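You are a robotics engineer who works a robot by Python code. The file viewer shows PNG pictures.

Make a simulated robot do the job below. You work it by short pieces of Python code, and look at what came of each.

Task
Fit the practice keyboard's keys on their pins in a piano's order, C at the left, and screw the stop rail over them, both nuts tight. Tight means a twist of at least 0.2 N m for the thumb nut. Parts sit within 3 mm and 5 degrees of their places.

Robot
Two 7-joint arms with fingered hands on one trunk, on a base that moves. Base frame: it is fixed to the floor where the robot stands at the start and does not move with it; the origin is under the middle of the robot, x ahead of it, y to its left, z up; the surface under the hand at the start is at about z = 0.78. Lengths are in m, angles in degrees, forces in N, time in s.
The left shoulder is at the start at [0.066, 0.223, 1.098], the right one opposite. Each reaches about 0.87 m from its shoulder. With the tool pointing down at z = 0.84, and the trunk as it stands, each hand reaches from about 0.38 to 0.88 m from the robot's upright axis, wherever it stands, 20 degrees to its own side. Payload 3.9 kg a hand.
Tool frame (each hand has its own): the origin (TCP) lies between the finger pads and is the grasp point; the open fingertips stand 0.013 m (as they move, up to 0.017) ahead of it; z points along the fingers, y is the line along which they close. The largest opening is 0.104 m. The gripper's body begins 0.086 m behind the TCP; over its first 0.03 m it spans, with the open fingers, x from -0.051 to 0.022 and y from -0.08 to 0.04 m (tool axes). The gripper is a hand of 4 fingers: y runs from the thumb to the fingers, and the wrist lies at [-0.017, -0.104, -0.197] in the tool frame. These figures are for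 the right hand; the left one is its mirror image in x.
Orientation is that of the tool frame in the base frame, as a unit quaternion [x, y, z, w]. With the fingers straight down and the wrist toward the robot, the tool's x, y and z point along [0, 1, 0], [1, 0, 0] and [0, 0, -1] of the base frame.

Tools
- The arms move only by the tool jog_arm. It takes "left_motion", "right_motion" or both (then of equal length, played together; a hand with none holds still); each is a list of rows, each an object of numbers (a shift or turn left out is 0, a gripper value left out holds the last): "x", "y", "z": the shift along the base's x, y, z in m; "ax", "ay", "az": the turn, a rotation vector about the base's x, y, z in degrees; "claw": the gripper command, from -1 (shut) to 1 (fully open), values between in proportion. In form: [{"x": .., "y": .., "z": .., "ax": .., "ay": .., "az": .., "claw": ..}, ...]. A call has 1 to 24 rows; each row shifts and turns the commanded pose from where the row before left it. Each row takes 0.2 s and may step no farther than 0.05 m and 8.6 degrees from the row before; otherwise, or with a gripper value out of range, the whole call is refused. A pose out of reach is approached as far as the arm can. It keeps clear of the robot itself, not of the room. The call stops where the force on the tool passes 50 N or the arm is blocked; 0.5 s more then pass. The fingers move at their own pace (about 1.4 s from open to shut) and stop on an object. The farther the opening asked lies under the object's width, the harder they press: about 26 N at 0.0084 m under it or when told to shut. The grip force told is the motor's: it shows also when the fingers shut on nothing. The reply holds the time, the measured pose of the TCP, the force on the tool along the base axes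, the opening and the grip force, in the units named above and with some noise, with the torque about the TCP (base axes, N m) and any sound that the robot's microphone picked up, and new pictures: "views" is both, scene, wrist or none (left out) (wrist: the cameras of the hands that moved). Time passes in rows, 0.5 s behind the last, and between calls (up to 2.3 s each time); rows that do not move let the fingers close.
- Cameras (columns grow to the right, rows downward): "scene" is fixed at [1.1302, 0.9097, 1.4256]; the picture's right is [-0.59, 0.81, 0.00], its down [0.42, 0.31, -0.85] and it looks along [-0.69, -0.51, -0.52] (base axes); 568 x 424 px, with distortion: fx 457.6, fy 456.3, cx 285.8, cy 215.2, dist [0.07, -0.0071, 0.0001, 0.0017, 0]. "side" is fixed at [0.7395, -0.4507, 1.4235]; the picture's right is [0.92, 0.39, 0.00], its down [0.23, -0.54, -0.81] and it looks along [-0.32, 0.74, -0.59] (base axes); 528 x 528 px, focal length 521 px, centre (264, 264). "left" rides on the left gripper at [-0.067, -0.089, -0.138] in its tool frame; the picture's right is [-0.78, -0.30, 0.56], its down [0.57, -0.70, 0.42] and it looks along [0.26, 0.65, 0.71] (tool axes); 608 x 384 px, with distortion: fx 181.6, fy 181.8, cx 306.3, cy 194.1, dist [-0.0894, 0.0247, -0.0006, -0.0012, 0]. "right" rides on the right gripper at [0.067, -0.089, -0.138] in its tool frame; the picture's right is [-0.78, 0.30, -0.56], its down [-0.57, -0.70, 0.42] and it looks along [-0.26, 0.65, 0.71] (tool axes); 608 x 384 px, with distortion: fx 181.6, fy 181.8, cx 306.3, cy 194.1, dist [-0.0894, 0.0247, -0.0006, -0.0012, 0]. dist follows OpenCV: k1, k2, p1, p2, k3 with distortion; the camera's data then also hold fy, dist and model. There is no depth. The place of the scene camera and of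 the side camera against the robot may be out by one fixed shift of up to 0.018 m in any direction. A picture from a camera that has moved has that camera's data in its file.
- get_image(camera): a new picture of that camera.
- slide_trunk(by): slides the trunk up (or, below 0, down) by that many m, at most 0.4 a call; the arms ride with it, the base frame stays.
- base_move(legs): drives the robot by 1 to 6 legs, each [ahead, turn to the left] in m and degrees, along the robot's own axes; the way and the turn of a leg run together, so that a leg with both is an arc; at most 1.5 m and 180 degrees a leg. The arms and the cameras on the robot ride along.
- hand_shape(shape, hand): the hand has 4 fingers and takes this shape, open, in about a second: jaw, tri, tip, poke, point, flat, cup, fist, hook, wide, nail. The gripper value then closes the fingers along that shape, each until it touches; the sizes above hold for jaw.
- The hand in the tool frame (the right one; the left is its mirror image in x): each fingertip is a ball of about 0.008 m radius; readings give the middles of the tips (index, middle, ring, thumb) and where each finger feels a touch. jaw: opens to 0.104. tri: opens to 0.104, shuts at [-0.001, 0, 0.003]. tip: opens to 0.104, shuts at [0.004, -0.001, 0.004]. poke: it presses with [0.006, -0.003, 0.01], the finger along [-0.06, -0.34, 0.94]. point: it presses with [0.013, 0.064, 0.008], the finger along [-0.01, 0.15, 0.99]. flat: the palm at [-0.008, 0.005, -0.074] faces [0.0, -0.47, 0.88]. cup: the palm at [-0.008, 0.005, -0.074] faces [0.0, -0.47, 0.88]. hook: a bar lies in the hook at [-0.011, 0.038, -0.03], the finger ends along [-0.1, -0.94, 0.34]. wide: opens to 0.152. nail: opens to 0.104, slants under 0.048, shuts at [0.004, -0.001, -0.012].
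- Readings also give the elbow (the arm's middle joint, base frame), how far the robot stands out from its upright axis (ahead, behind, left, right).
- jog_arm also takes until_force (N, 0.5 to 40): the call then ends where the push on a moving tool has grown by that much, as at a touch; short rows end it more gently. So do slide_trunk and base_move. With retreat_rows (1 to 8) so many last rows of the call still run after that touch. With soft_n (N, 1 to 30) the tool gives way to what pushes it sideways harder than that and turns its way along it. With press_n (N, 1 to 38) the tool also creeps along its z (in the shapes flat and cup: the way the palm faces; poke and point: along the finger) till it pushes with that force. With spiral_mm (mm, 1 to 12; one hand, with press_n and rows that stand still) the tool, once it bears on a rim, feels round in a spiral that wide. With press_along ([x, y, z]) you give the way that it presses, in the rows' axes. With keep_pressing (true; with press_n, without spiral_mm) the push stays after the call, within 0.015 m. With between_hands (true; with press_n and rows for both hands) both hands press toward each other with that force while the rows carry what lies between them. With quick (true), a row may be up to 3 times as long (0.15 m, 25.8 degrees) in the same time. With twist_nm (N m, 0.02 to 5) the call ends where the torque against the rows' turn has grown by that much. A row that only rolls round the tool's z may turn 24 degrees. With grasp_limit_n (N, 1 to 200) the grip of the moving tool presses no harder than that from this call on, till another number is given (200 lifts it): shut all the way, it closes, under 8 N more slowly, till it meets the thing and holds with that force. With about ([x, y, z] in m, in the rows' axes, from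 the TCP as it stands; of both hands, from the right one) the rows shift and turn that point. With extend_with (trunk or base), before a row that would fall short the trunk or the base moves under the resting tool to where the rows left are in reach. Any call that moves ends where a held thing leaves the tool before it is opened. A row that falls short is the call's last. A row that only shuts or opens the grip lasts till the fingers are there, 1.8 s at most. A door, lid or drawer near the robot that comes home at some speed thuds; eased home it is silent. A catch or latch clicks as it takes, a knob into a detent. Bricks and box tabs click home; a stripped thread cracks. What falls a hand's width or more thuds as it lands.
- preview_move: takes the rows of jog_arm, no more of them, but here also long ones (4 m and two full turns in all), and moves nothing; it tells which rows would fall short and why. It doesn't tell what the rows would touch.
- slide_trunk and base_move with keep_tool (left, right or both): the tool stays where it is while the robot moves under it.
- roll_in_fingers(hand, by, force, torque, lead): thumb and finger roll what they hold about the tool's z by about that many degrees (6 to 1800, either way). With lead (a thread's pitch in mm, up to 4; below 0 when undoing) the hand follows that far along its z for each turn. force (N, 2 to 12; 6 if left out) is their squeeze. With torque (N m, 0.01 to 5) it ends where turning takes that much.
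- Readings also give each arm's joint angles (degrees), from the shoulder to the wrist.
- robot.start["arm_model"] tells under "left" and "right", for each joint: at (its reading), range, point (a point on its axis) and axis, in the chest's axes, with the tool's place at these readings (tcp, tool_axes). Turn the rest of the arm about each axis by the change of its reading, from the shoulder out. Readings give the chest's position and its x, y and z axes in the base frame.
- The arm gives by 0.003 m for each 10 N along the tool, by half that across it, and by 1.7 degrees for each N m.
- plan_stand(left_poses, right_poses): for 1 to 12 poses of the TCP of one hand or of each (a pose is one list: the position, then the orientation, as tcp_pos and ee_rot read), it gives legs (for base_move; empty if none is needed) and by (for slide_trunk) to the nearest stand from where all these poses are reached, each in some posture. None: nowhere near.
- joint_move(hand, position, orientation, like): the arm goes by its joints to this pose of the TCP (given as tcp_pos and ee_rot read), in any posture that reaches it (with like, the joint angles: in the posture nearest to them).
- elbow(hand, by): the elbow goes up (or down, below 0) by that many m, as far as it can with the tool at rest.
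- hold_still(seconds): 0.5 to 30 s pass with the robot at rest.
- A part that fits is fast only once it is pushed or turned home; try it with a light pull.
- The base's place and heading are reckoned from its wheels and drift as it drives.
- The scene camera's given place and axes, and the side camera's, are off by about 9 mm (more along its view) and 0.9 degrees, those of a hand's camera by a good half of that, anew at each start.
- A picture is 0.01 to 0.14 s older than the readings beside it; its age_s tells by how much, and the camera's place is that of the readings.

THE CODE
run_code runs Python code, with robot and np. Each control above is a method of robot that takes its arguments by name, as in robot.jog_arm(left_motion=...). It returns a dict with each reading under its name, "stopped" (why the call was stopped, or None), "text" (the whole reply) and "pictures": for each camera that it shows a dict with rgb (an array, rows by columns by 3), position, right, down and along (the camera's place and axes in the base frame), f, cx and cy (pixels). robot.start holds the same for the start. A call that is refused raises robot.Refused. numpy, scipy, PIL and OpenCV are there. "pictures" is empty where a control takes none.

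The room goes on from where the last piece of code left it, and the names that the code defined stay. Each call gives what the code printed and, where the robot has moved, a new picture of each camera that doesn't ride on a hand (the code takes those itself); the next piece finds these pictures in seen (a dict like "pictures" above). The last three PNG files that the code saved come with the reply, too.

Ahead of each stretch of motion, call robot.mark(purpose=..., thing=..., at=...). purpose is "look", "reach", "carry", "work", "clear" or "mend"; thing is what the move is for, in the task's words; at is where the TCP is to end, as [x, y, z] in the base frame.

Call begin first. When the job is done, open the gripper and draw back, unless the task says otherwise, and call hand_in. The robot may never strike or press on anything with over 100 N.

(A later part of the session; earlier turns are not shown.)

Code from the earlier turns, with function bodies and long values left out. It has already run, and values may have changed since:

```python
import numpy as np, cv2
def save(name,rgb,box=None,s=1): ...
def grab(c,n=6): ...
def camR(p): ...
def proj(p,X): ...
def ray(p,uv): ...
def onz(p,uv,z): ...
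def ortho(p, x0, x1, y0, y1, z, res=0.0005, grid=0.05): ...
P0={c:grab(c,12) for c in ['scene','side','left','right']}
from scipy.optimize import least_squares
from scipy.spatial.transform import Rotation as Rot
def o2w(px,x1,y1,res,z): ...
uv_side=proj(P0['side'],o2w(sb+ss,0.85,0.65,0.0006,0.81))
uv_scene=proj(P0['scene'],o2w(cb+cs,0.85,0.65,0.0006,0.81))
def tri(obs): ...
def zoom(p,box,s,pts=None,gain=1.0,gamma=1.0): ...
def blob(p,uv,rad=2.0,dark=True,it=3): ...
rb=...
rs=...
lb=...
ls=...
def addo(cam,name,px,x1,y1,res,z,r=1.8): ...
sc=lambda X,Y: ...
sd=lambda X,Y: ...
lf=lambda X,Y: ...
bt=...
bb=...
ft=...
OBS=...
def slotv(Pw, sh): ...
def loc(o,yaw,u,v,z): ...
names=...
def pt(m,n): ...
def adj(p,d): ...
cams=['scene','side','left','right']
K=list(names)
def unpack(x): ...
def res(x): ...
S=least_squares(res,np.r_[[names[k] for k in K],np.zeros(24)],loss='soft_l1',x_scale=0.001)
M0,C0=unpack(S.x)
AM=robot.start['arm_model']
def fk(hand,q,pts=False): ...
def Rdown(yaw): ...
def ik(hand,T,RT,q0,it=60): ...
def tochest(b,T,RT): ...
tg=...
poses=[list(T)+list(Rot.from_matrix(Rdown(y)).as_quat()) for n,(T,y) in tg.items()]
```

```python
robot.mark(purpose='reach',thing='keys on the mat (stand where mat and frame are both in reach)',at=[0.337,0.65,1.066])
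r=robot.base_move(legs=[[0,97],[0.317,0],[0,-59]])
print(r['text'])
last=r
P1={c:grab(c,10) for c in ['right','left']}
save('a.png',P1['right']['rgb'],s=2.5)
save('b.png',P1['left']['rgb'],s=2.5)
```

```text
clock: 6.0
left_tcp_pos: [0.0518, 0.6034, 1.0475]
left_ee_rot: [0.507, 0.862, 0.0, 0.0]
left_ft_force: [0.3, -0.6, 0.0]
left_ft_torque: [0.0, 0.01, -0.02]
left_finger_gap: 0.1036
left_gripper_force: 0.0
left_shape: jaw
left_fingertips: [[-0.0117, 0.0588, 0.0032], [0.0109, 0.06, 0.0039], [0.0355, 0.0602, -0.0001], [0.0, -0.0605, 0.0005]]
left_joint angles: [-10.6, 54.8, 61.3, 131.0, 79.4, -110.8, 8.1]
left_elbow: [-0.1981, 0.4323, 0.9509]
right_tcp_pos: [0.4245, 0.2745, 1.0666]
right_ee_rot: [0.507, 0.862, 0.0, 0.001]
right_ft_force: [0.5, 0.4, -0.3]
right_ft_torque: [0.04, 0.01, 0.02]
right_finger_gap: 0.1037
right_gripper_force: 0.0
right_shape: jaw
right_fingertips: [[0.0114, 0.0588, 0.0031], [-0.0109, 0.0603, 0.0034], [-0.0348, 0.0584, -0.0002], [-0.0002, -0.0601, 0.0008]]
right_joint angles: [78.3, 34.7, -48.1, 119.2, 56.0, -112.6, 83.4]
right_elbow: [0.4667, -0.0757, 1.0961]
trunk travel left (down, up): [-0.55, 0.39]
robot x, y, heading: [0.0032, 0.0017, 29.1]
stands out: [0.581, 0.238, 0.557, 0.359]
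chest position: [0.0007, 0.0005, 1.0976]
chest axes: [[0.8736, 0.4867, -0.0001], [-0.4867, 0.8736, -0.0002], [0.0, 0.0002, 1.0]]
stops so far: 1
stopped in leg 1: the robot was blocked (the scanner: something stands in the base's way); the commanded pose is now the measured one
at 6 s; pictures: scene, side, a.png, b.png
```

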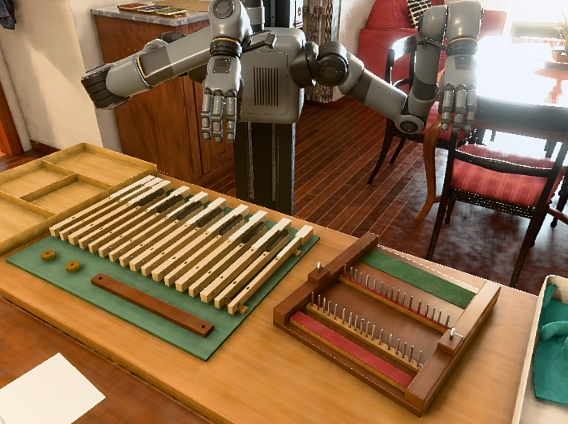

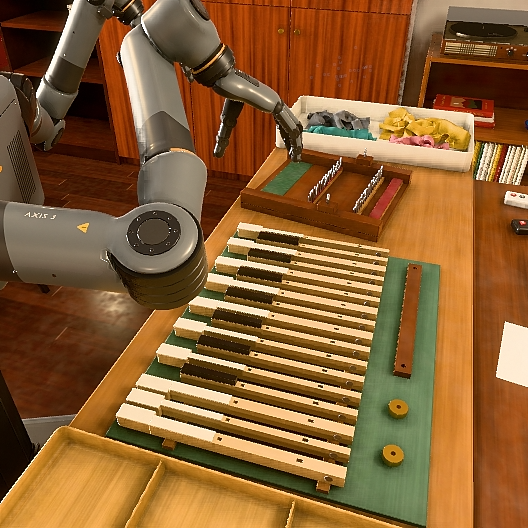

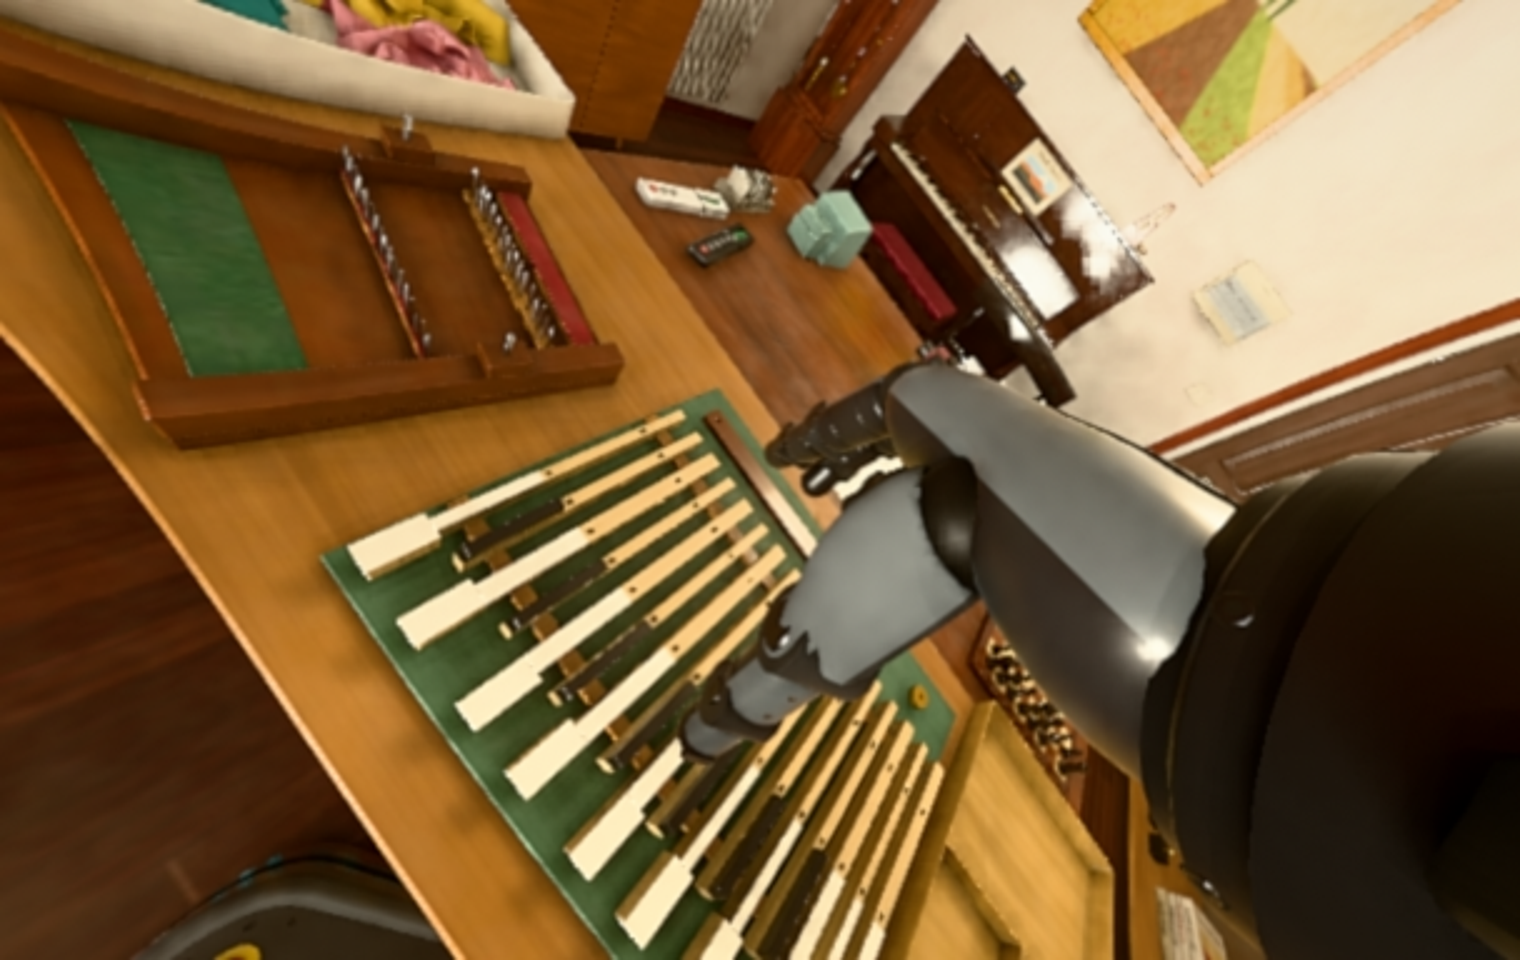

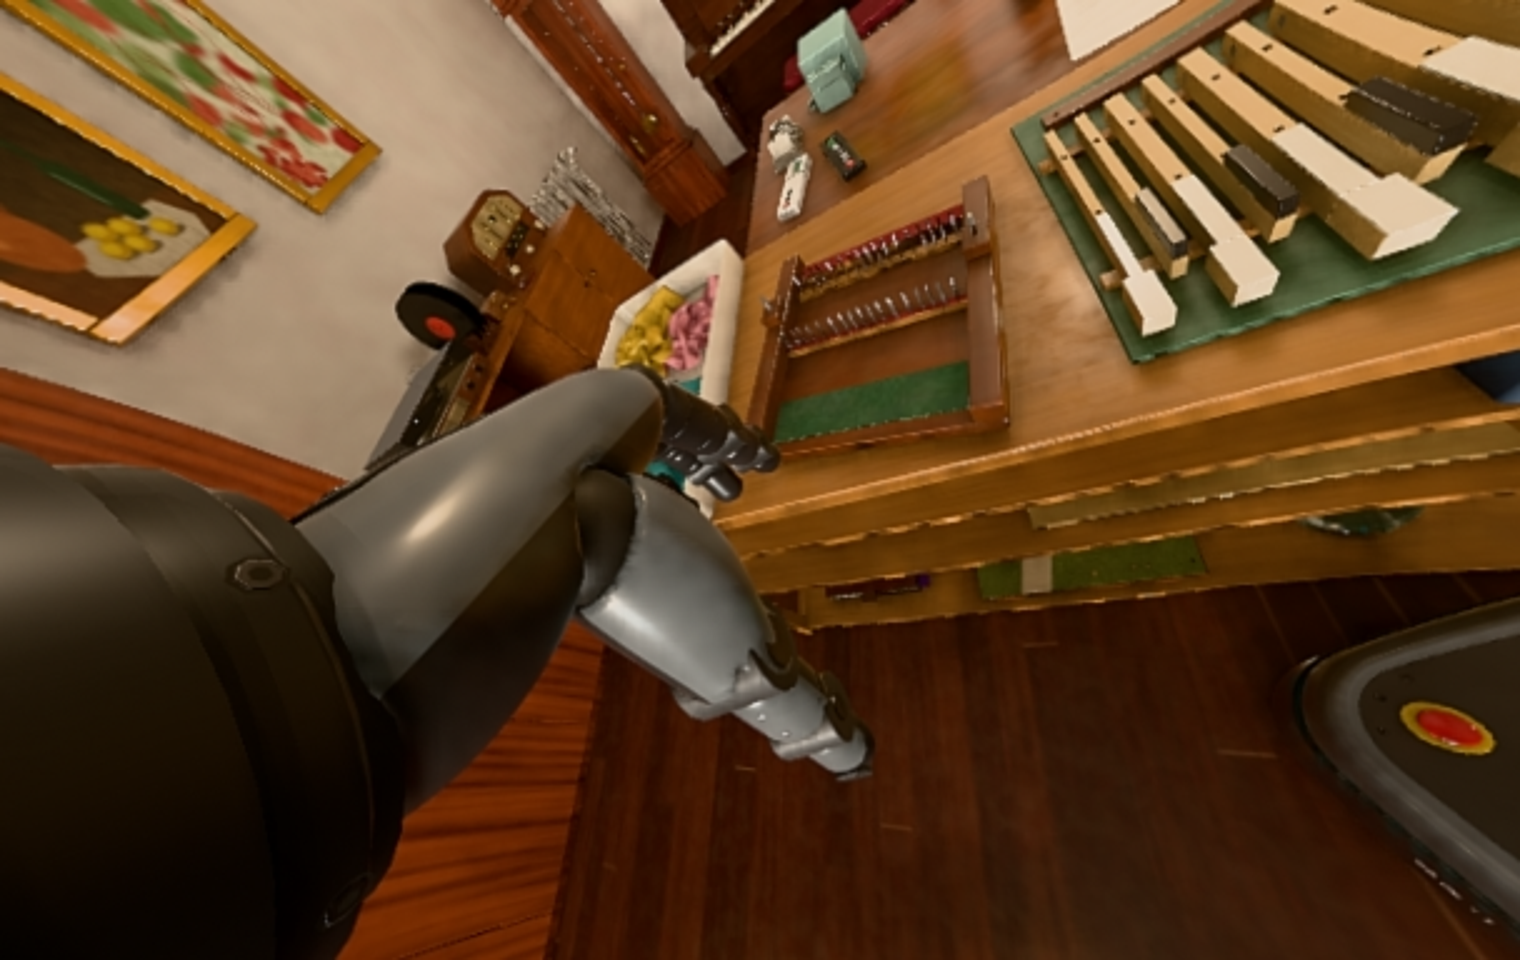

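```python
pl=P1['left']
# table top front edge and the lowest shelf edge
for uv,z in [((1100,425),0.78),((1300,372),0.78),((1500,332),0.78),((800,510),0.78)]:
    X=onz(pl,np.array(uv)/2.5,z); print('top',X.round(3),(X[0]*np.cos(.099)+X[1]*np.sin(.099)).round(3))
for z in [0.02,0.08]:
  for uv in [(900,620),(1200,590),(1450,570)]:
    X=onz(pl,np.array(uv)/2.5,z); print('low',z,X.round(3),(X[0]*np.cos(.099)+X[1]*np.sin(.099)).round(3))
for z in [0.1,0.2]:
  for uv in [(1515,598),(1400,628),(1320,660),(1298,700),(1315,750),(1420,860),(1510,930)]:
    X=onz(P0['left'],np.array(uv)/2.5,z); print('base',z,X.round(3))
for b in [(-0.065,0.33,40,0),(-0.065,0.33,46,0),(-0.065,0.32,52,0)]:
    print(b)
    for n,(T,y) in tg.items():
        t,R=tochest(b,T,Rdown(y)); q,e,mg,PP=ik('right',t,R,AM['right']['at'])
        print('  ',n,q.round(0),round(e,4),round(mg),PP[3].round(2))
```

```text
top [0.25  0.461 0.78 ] 0.295
top [0.263 0.332 0.78 ] 0.294
top [0.262 0.259 0.78 ] 0.286
top [0.214 0.76  0.78 ] 0.288
low 0.02 [0.244 0.905 0.02 ] 0.332
low 0.02 [0.29  0.284 0.02 ] 0.317
low 0.02 [ 0.316 -0.012  0.02 ] 0.313
low 0.08 [0.232 0.884 0.08 ] 0.318
low 0.08 [0.275 0.296 0.08 ] 0.303
low 0.08 [0.3   0.015 0.08 ] 0.3
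base 0.1 [ 0.218 -0.129  0.1  ]
base 0.1 [ 0.223 -0.021  0.1  ]
base 0.1 [0.22  0.084 0.1  ]
base 0.1 [0.186 0.149 0.1  ]
base 0.1 [0.129 0.185 0.1  ]
base 0.1 [0.017 0.201 0.1  ]
base 0.1 [-0.032  0.197  0.1  ]
base 0.2 [ 0.221 -0.077  0.2  ]
base 0.2 [0.225 0.021 0.2  ]
base 0.2 [0.223 0.116 0.2  ]
base 0.2 [0.192 0.176 0.2  ]
base 0.2 [0.14  0.208 0.2  ]
base 0.2 [0.039 0.223 0.2  ]
base 0.2 [-0.006  0.219  0.2  ]
(-0.065, 0.33, 40, 0)
   k17 [ -32.   72.   41.   61.  110. -100. -100.] 0.0 15 [-0.   -0.5  -0.06]
   k1 [ 13.  82. -22. 119.  95. -51. -27.] 0.0 25 [ 0.13 -0.51 -0.04]
   s0 [ 67.  31. -60.  72.  69. -54.   5.] 0.0 54 [ 0.36 -0.29 -0.07]
   s0h [ 71.  33. -58.  74.  71. -59.   6.] 0.0 56 [ 0.36 -0.29 -0.04]
   s16 [ 39.  68. -46. 119.  69. -54.  10.] 0.0 25 [ 0.22 -0.47 -0.07]
   rail [ 15.  83. -33.  99.  45. -53.  69.] 0.0 45 [ 0.13 -0.51 -0.04]
   nut2 [-11.  67.  24.  68.  74. -57. -16.] 0.0 55 [ 0.06 -0.5  -0.1 ]
   stL [ 73.  25. -66.  66.  48. -62.  51.] 0.0 48 [ 0.37 -0.25 -0.05]
(-0.065, 0.33, 46, 0)
   k17 [ -38.   67.   51.   59.  106. -103. -102.] 0.0 12 [-0.03 -0.49 -0.06]
   k1 [ -9.  87.  -3. 121.  98. -48. -28.] 0.0 23 [ 0.08 -0.51 -0.02]
   s0 [ 62.  41. -58.  81.  67. -55.   9.] 0.0 60 [ 0.34 -0.34 -0.07]
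   s0h [ 66.  43. -55.  83.  70. -60.  10.] 0.0 55 [ 0.34 -0.35 -0.05]
   s16 [ 29.  77. -38. 124.  69. -51.  12.] 0.0 20 [ 0.18 -0.49 -0.05]
   rail [-59. 131.   8.  97.  47. -19. 109.] 0.0 7 [ 0.17 -0.46  0.12]
   nut2 [-17.  61.  39.  68.  69. -62. -20.] 0.0 49 [ 0.03 -0.48 -0.12]
   stL [ 68.  35. -64.  76.  47. -65.  54.] 0.0 50 [ 0.36 -0.31 -0.06]
(-0.065, 0.32, 52, 0)
   k17 [ -44.   61.   60.   59.  103. -105. -103.] 0.0 10 [-0.07 -0.47 -0.07]
   k1 [-24.  73.  15. 123.  90. -57. -28.] 0.0 21 [ 0.03 -0.5  -0.07]
   s0 [ 58.  49. -55.  86.  66. -55.  12.] 0.0 58 [ 0.32 -0.38 -0.07]
   s0h [ 61.  51. -52.  88.  70. -60.  12.] 0.0 55 [ 0.32 -0.39 -0.05]
   s16 [ 18.  85. -29. 127.  71. -47.  14.] 0.0 17 [ 0.14 -0.51 -0.03]
   rail [-22.  73.   8. 102.  40. -59.  61.] 0.0 42 [ 0.03 -0.5  -0.08]
   nut2 [-21.  56.  52.  68.  64. -66. -22.] 0.0 45 [ 0.   -0.47 -0.13]
   stL [ 64.  43. -62.  81.  46. -66.  56.] 0.0 49 [ 0.34 -0.35 -0.06]
at 6 s; pictures: none, as the robot has not moved
```

```python
robot.mark(purpose='reach',thing='keys on the mat (stand where mat and frame are both in reach)',at=[0.325,0.635,1.066])
r=robot.base_move(legs=[[-0.04,12],[0,54.6],[0.335,0],[0,-59.7]])
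print(r['text'])
last=r
P2={c:grab(c,10) for c in ['right','left']}
save('a.png',P2['right']['rgb'],s=2.5)
save('b.png',P2['left']['rgb'],s=2.5)
```

```text
clock: 14.2
left_tcp_pos: [-0.0938, 0.9144, 1.0477]
left_ee_rot: [0.454, 0.891, 0.0, 0.0]
left_ft_force: [-1.1, 0.0, 0.0]
left_ft_torque: [0.04, 0.01, -0.02]
left_finger_gap: 0.1036
left_gripper_force: 0.2
left_shape: jaw
left_fingertips: [[-0.0117, 0.0588, 0.0032], [0.0109, 0.06, 0.0039], [0.0355, 0.0602, -0.0001], [0.0, -0.0605, 0.0005]]
left_joint angles: [-10.6, 54.8, 61.4, 131.1, 79.5, -110.9, 8.1]
left_elbow: [-0.317, 0.7169, 0.9552]
right_tcp_pos: [0.3159, 0.6324, 1.0656]
right_ee_rot: [0.456, 0.89, 0.0, 0.0]
right_ft_force: [-0.4, 0.2, -0.4]
right_ft_torque: [0.0, 0.0, -0.01]
right_finger_gap: 0.1037
right_gripper_force: 0.1
right_shape: jaw
right_fingertips: [[0.0114, 0.0588, 0.0031], [-0.0109, 0.0603, 0.0034], [-0.0356, 0.0599, -0.0003], [-0.0002, -0.0601, 0.0008]]
right_joint angles: [78.3, 34.6, -48.0, 119.1, 55.9, -112.7, 83.4]
right_elbow: [0.3985, 0.2903, 1.0942]
trunk travel left (down, up): [-0.55, 0.39]
robot x, y, heading: [-0.071, 0.3065, 36.0]
stands out: [0.581, 0.235, 0.558, 0.358]
chest position: [-0.0722, 0.3094, 1.0981]
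chest axes: [[0.8091, 0.5876, 0.0], [-0.5876, 0.8091, -0.0004], [-0.0002, 0.0003, 1.0]]
stops so far: 1
at 14 s; pictures: scene, side, a.png, b.png
```

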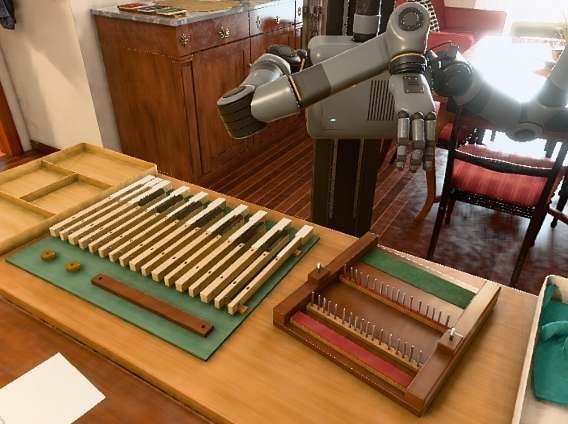

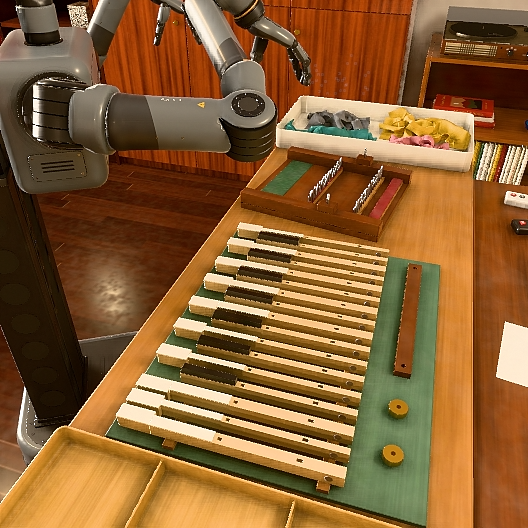

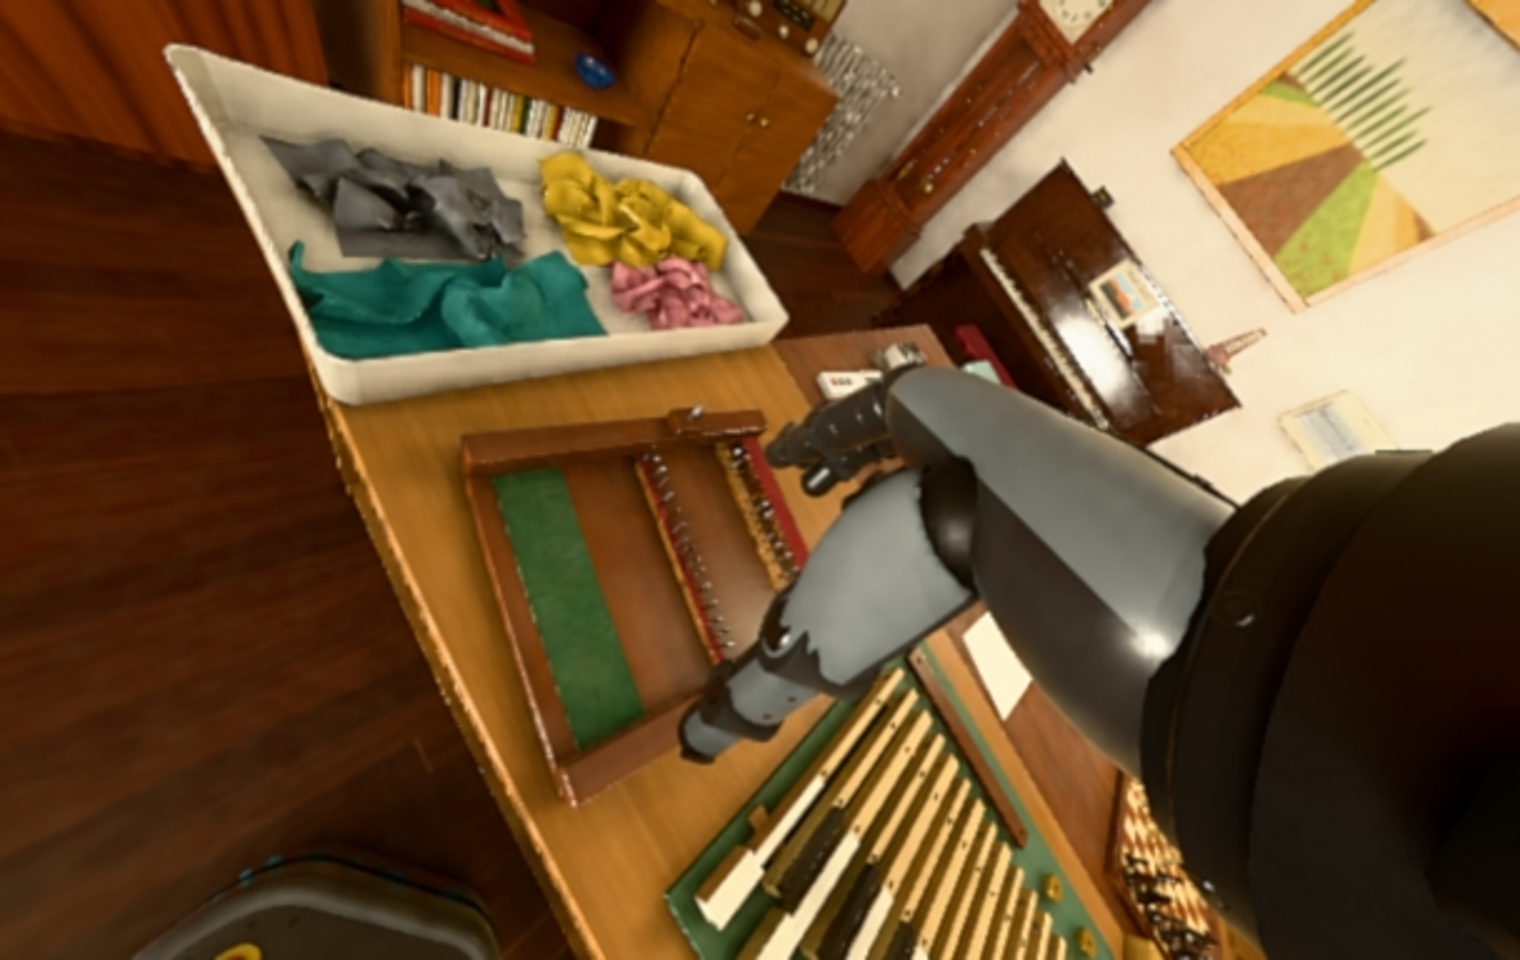

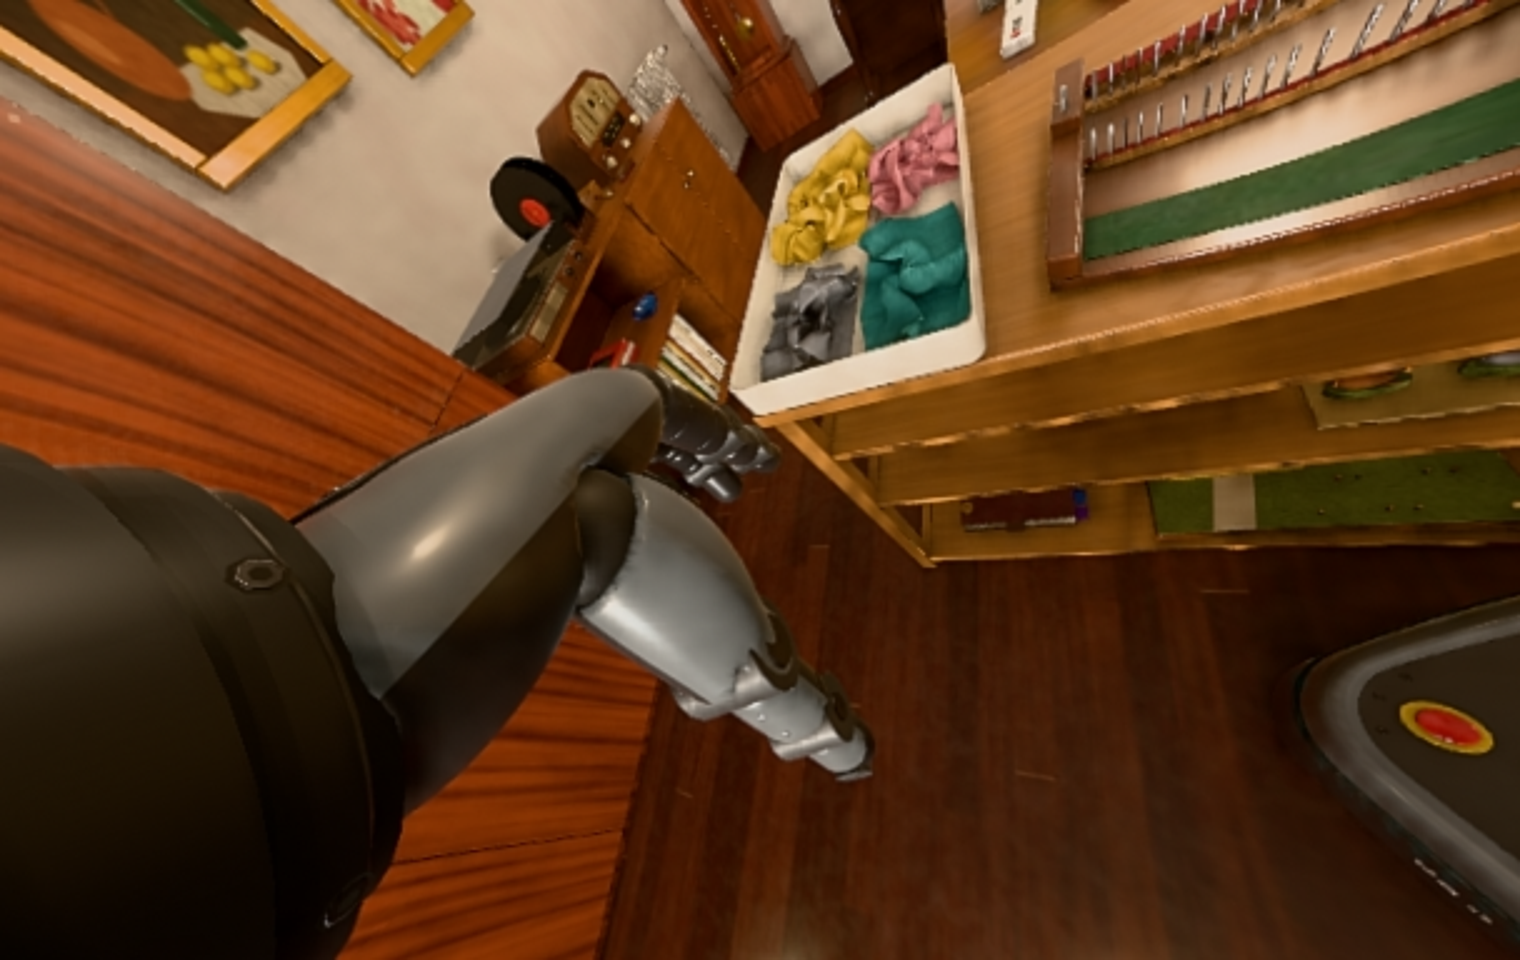

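```python
for i in range(5):
    r=robot.get_image(camera='right'); p=r['pictures']['right']; print(repr(p['position']),p['along'],p['right'])
print(r['text'], r['taken'])
print(repr(last['right_tcp_pos']),repr(last['right_ee_rot']),last['right_joint angles'],last['right_ft_force'])
for rr,pp in [(robot.start,P0['right']),(last,P2['right'])]:
    Rt=Rot.from_quat(rr['right_ee_rot']).as_matrix()
    print((Rt.T@(pp['position']-np.array(rr['right_tcp_pos']))).round(4)); print((camR(pp)@Rt).round(4))
def rows_to(p0,R0,wps,vmax=0.04,wmax=7.5,claw=None,ease=True,nmin=1):
    """smooth rows through waypoints [(pos,R),...] starting at (p0,R0)"""
    from scipy.interpolate import PchipInterpolator
    Ps=np.array([p0]+[w[0] for w in wps],float)
    rv=[np.zeros(3)]+[Rot.from_matrix(w[1]@R0.T).as_rotvec() for w in wps]
    rv=np.array(rv)
    d=np.maximum(np.linalg.norm(np.diff(Ps,axis=0),axis=1)/vmax,np.degrees(np.linalg.norm(np.diff(rv,axis=0),axis=1))/wmax)
    d=np.maximum(d,1e-3); s=np.r_[0,np.cumsum(d)]
    f=PchipInterpolator(s,np.c_[Ps,rv]) if len(s)>2 else (lambda t:np.array([np.interp(t,s,c) for c in np.c_[Ps,rv].T]).T)
    n=max(nmin,int(np.ceil(s[-1])))
    while True:
        w=np.ones(n)
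        if ease and n>=4: w[0]=0.55; w[-1]=0.4; w[-2]=0.8
        t=np.r_[0,np.cumsum(w)]/w.sum()*s[-1]; Q=f(t)
        dp=np.diff(Q[:,:3],axis=0); Rs=Rot.from_rotvec(Q[:,3:]); dr=np.degrees((Rs[1:]*Rs[:-1].inv()).as_rotvec())
        if np.linalg.norm(dp,axis=1).max()<=min(0.049,vmax*1.2) and np.linalg.norm(dr,axis=1).max()<=min(8.4,wmax*1.2): break
        n+=1
    rows=[dict(x=float(a[0]),y=float(a[1]),z=float(a[2]),ax=float(b[0]),ay=float(b[1]),az=float(b[2])) for a,b in zip(dp,dr)]
    if claw is not None: rows[0]['claw']=float(claw)
    return rows
p0=np.array(last['right_tcp_pos']); R0=Rot.from_quat(last['right_ee_rot']).as_matrix()
rows=rows_to(p0,R0,[([0.43,0.52,0.96],Rdown(72)),([0.50,0.22,0.92],Rdown(90)),([0.555,-0.08,0.86],Rdown(95.7))])
print(len(rows)); print(robot.preview_move(right_motion=rows)['text'])
```

```text
array([0.2044, 0.6344, 1.2034]) [ 0.6812  0.165  -0.7133] [ 0.6944 -0.4542  0.5581]
array([0.2044, 0.6344, 1.2034]) [ 0.6812  0.165  -0.7133] [ 0.6944 -0.4542  0.5581]
array([0.2044, 0.6344, 1.2034]) [ 0.6812  0.165  -0.7133] [ 0.6944 -0.4542  0.5581]
array([0.2044, 0.6344, 1.2034]) [ 0.6812  0.165  -0.7133] [ 0.6944 -0.4542  0.5581]
array([0.2044, 0.6344, 1.2034]) [ 0.6812  0.165  -0.7133] [ 0.6944 -0.4542  0.5581]
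taken 
[0.3159, 0.6324, 1.0656] [0.456, 0.89, 0.0, 0.0] [78.3, 34.6, -48.0, 119.1, 55.9, -112.7, 83.4] [-0.4, 0.2, -0.4]
[ 0.0674 -0.0891 -0.1365]
[[-0.7753  0.2967 -0.5575]
 [-0.5735 -0.7006  0.4247]
 [-0.2646  0.649   0.7133]]
[ 0.0668 -0.0893 -0.1378]
[[-0.7743  0.2983 -0.5581]
 [-0.5751 -0.6997  0.424 ]
 [-0.264   0.6492  0.7133]]
24
every row is in reach
right fingertips at the last pose, as now bent (base frame): [[0.537, -0.022, 0.857], [0.559, -0.019, 0.856], [0.583, -0.017, 0.86], [0.561, -0.14, 0.86]]
at 14 s; pictures: scene, side
```

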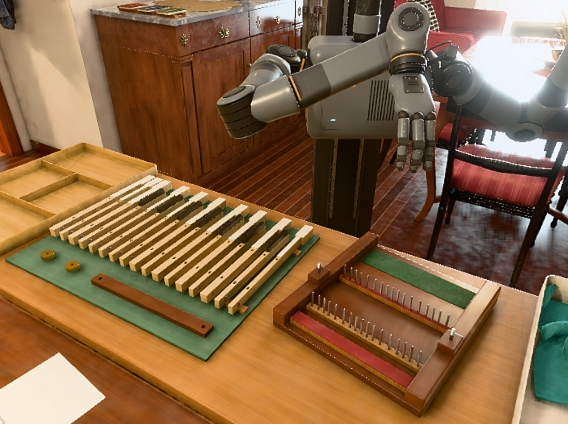

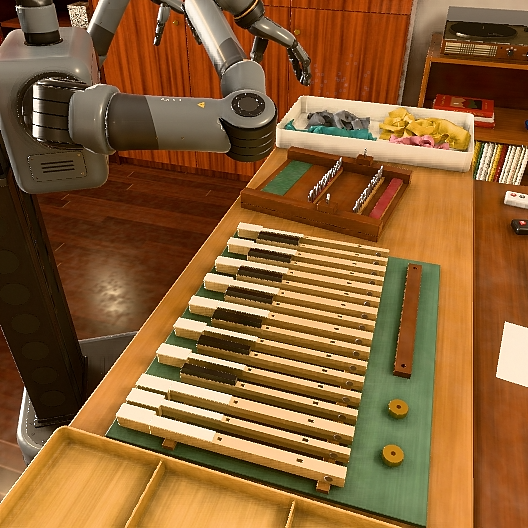

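```python
LOG=[]; VIEWS={}
def logit(r):
    p=robot.get_image(camera='right')['pictures']['right']
    LOG.append((np.array(r['right_tcp_pos']),Rot.from_quat(r['right_ee_rot']).as_matrix(),p['position'].copy(),camR(p)))
LOG.append((np.array(last['right_tcp_pos']),Rot.from_quat(last['right_ee_rot']).as_matrix(),P2['right']['position'],camR(P2['right'])))
LOG.append((np.array(robot.start['right_tcp_pos']),Rot.from_quat(robot.start['right_ee_rot']).as_matrix(),P0['right']['position'],camR(P0['right'])))
MNT=np.array([0.067,-0.089,-0.138]); RM=Rot.from_matrix([l[3]@l[1] for l in LOG]).mean().as_matrix()
def tool_of(p):
    R=camR(p).T@RM; return p['position']-R@MNT,R
def now():
    return tool_of(robot.get_image(camera='right')['pictures']['right'])
def yawof(R): return np.degrees(np.arctan2(R[1,1],R[0,1]))
def tilt(R): return np.degrees(Rot.from_matrix(R@Rdown(yawof(R)).T).as_rotvec())[:2]
def claw_for(g): return float(np.clip(g/0.052-1,-1,1))
CMD=list(now())
def brief(r):
    p,R=now()
    print('t',r['clock'],'tcp',p.round(4),'yaw %.2f'%yawof(R),'tilt',tilt(R).round(2),'| cmd-meas',((CMD[0]-p)*1000).round(1),'F',r['right_ft_force'],'T',r['right_ft_torque'],'gap',r['right_finger_gap'],'grip',r['right_gripper_force'],'stop',r['stopped'])
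    extra=[l for l in r['text'].split('\n') if not l.split(':')[0].startswith(('clock','left_','right_tcp','right_ee','right_ft','right_finger_gap','right_gripper','right_shape','right_elbow','trunk travel','robot x','stands out','chest','stops so far'))]
    print('   '+'\n   '.join(extra))
def jog(rows,quiet=False,**kw):
    global last
    r=robot.jog_arm(right_motion=rows,**kw); last=r
    for w in rows:
        CMD[0]=CMD[0]+np.array([w.get('x',0),w.get('y',0),w.get('z',0)])
        CMD[1]=Rot.from_rotvec(np.radians([w.get('ax',0),w.get('ay',0),w.get('az',0)])).as_matrix()@CMD[1]
    if r['stopped'] or 'press_n' in kw or 'soft_n' in kw: CMD[:]=list(now())
    logit(r)
    if not quiet: brief(r)
    return r
def go(wps,claw=None,vmax=0.04,wmax=7.5,nmin=1,quiet=False,**kw):
    wps=[(np.array(p,float),Rdown(R) if np.isscalar(R) else R) for p,R in wps]
    return jog(rows_to(CMD[0],CMD[1],wps,vmax,wmax,claw,nmin=nmin),quiet,**kw)
VIEWS['v0']=P2['right']
robot.mark(purpose='reach',thing='key E (rightmost on the mat)',at=[0.555,-0.08,0.81])
r=go([([0.42,0.55,0.95],70)],claw=claw_for(0.024))
VIEWS['v1']=grab('right',10); save('a.png',VIEWS['v1']['rgb'],s=2.5)
```

```text
t 15.9 tcp [0.4196 0.5497 0.9489] yaw 69.98 tilt [-0.15  0.16] | cmd-meas [0.4 0.3 1.1] F [-0.2, 0.2, 0.8] T [-0.02, 0.02, 0.04] gap 0.025 grip 0.1 stop None
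   right_fingertips: [[0.0079, 0.0165, 0.0027], [-0.0104, 0.0192, 0.0041], [-0.0309, 0.0204, 0.0016], [0.0007, -0.0185, 0.0018]]
   right_joint angles: [51.2, 64.2, -42.1, 127.7, 64.2, -72.1, 36.3]
   right joints allow a turn about the tool's z of: [170.0, -200.0]
at 16 s; pictures: scene, side, a.png
```

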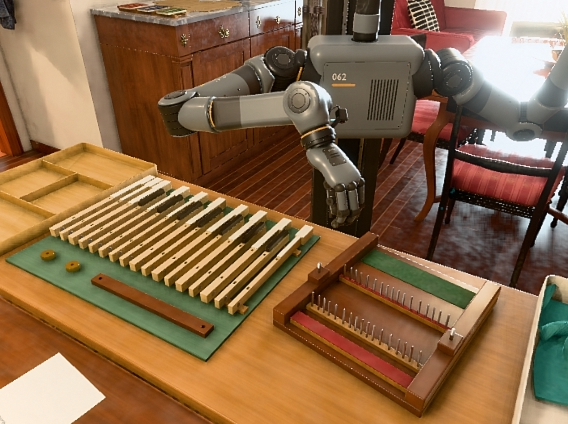

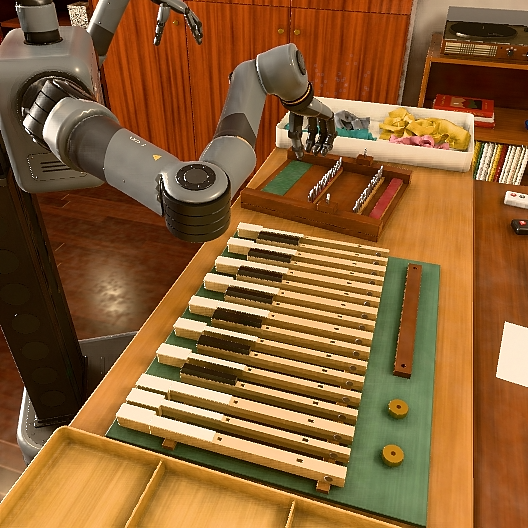

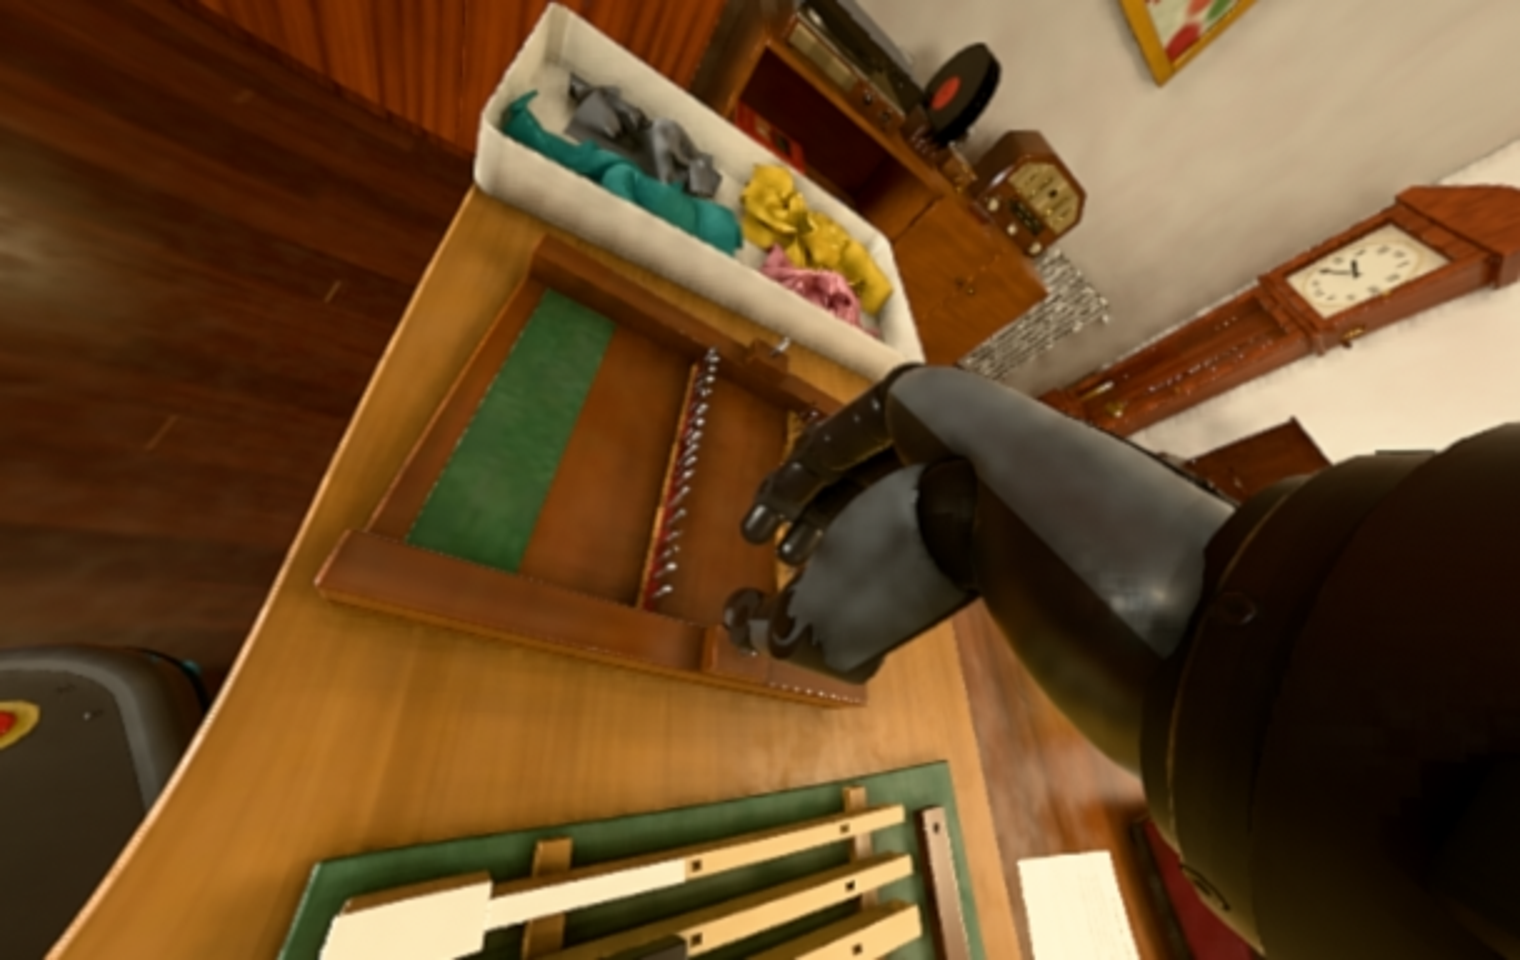

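```python
r=go([([0.50,0.36,0.90],88)])
VIEWS['v2']=grab('right',10); save('a.png',VIEWS['v2']['rgb'],s=2.5)
S2=grab('scene',4); D2=grab('side',4)
save('b.png',zoom(S2,(180,100,330,250),7)); save('c.png',zoom(D2,(220,80,370,250),6))
```

```text
t 17.5 tcp [0.4994 0.3598 0.8979] yaw 88.14 tilt [ 0.12 -0.28] | cmd-meas [0.6 0.2 2.1] F [-0.1, 0.6, -0.3] T [-0.02, -0.01, 0.01] gap 0.0247 grip 0.1 stop None
   right_fingertips: [[0.009, 0.0198, 0.0033], [-0.0104, 0.0192, 0.0041], [-0.0309, 0.0204, 0.0016], [0.0, -0.021, 0.0015]]
   right_joint angles: [15.4, 100.4, -16.7, 123.6, 111.8, -47.6, -23.7]
   right joints allow a turn about the tool's z of: [160.0, -170.0]
at 18 s; pictures: scene, side, a.png, b.png, c.png
```

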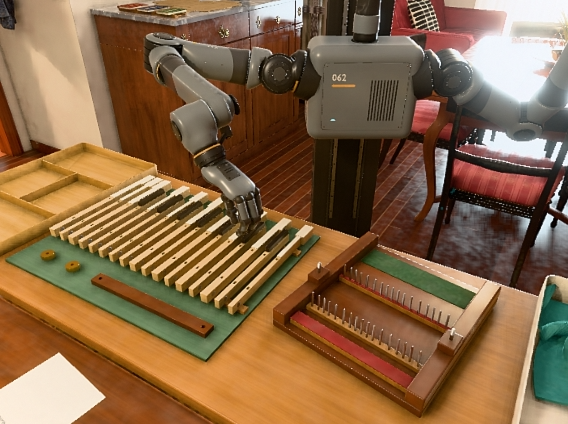

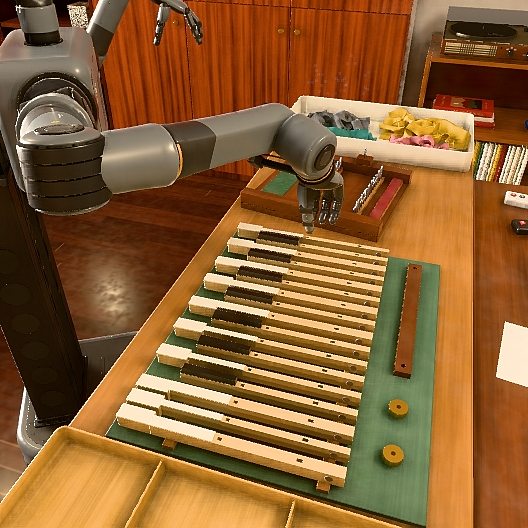

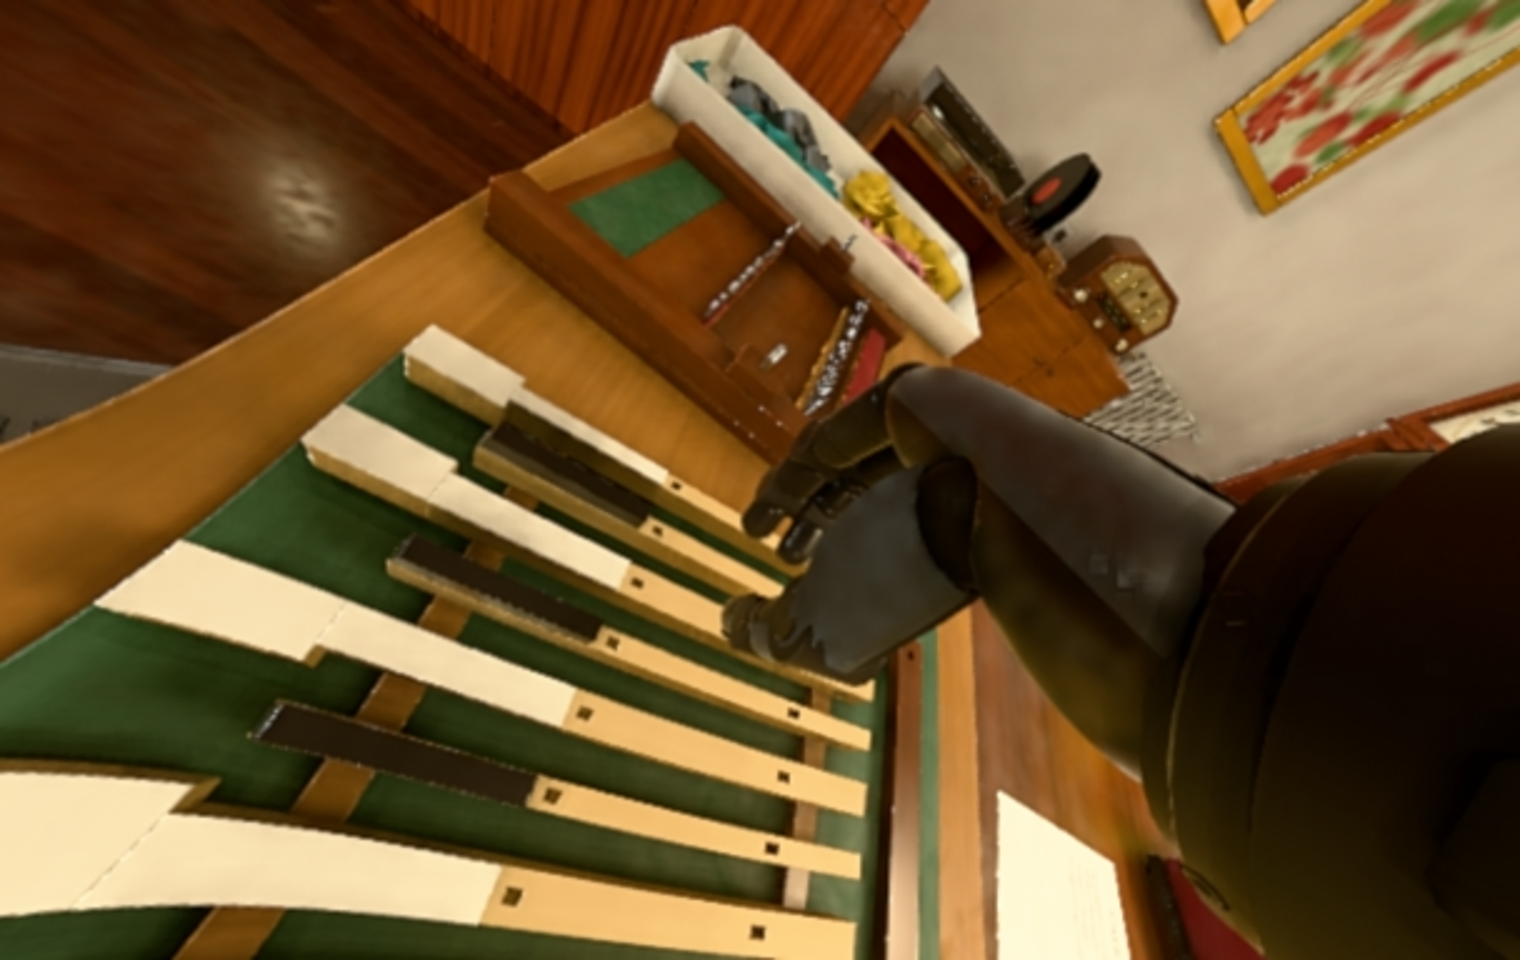

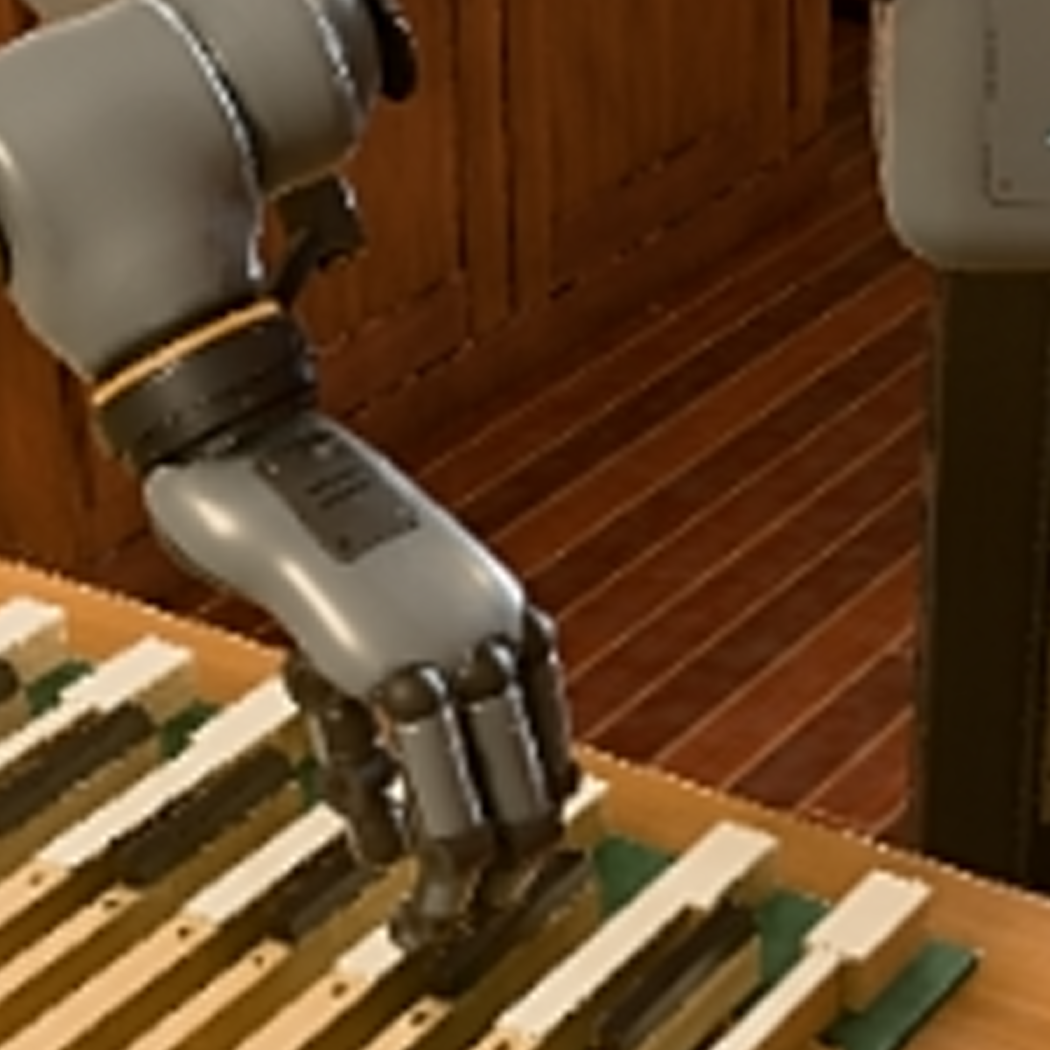

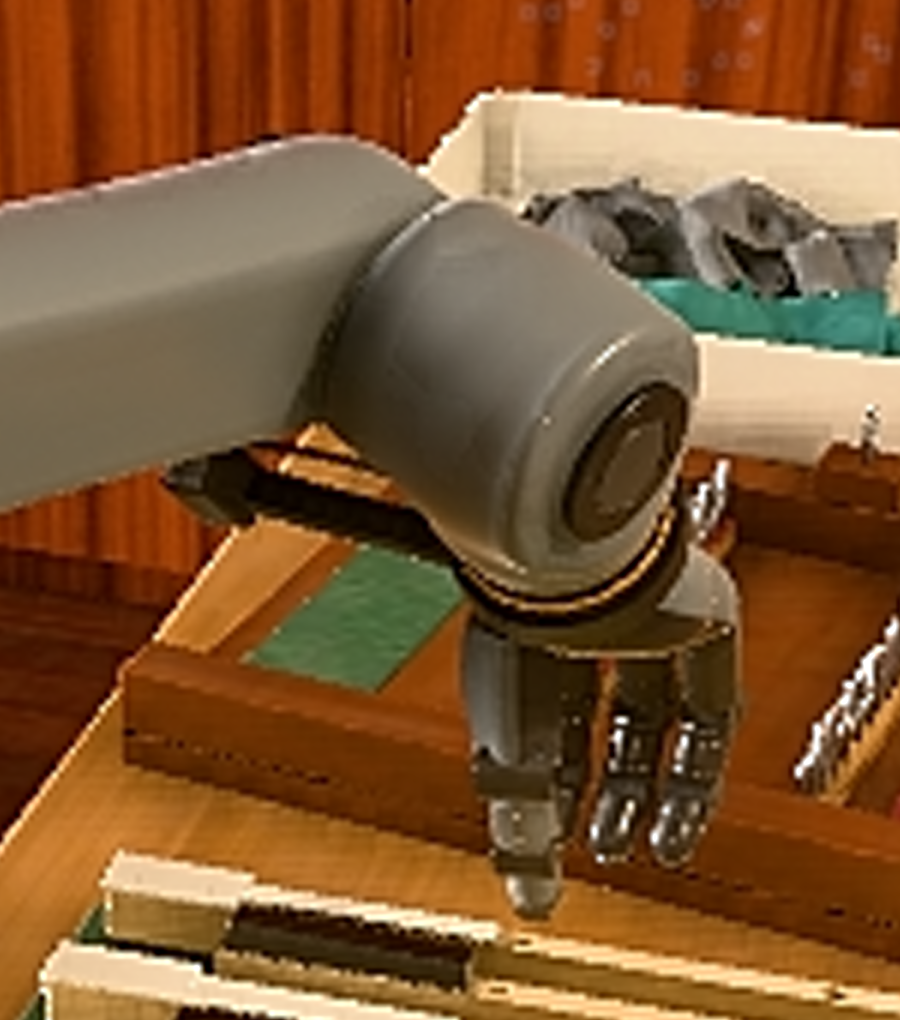

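```python
r=go([([0.545,0.01,0.875],95.7)])
VIEWS['v3']=grab('right',10); save('a.png',VIEWS['v3']['rgb'],s=2.5)
S3=grab('scene',4); D3=grab('side',4)
save('b.png',zoom(S3,(90,80,240,230),7)); save('c.png',zoom(D3,(170,180,370,400),5))
```

```text
t 19.8 tcp [0.5434 0.0095 0.8741] yaw 95.70 tilt [0.29 0.01] | cmd-meas [1.6 0.5 0.9] F [0.1, -0.6, -0.3] T [-0.02, 0.0, 0.0] gap 0.0247 grip 0.0 stop None
   right_fingertips: [[0.009, 0.0198, 0.0033], [-0.0104, 0.0192, 0.0041], [-0.0309, 0.0204, 0.0016], [0.0, -0.021, 0.0015]]
   right_joint angles: [35.3, 122.0, -70.3, 83.8, 164.8, -72.3, -105.9]
   right joints allow a turn about the tool's z of: [80.0, -110.0]
at 20 s; pictures: scene, side, a.png, b.png, c.png
```

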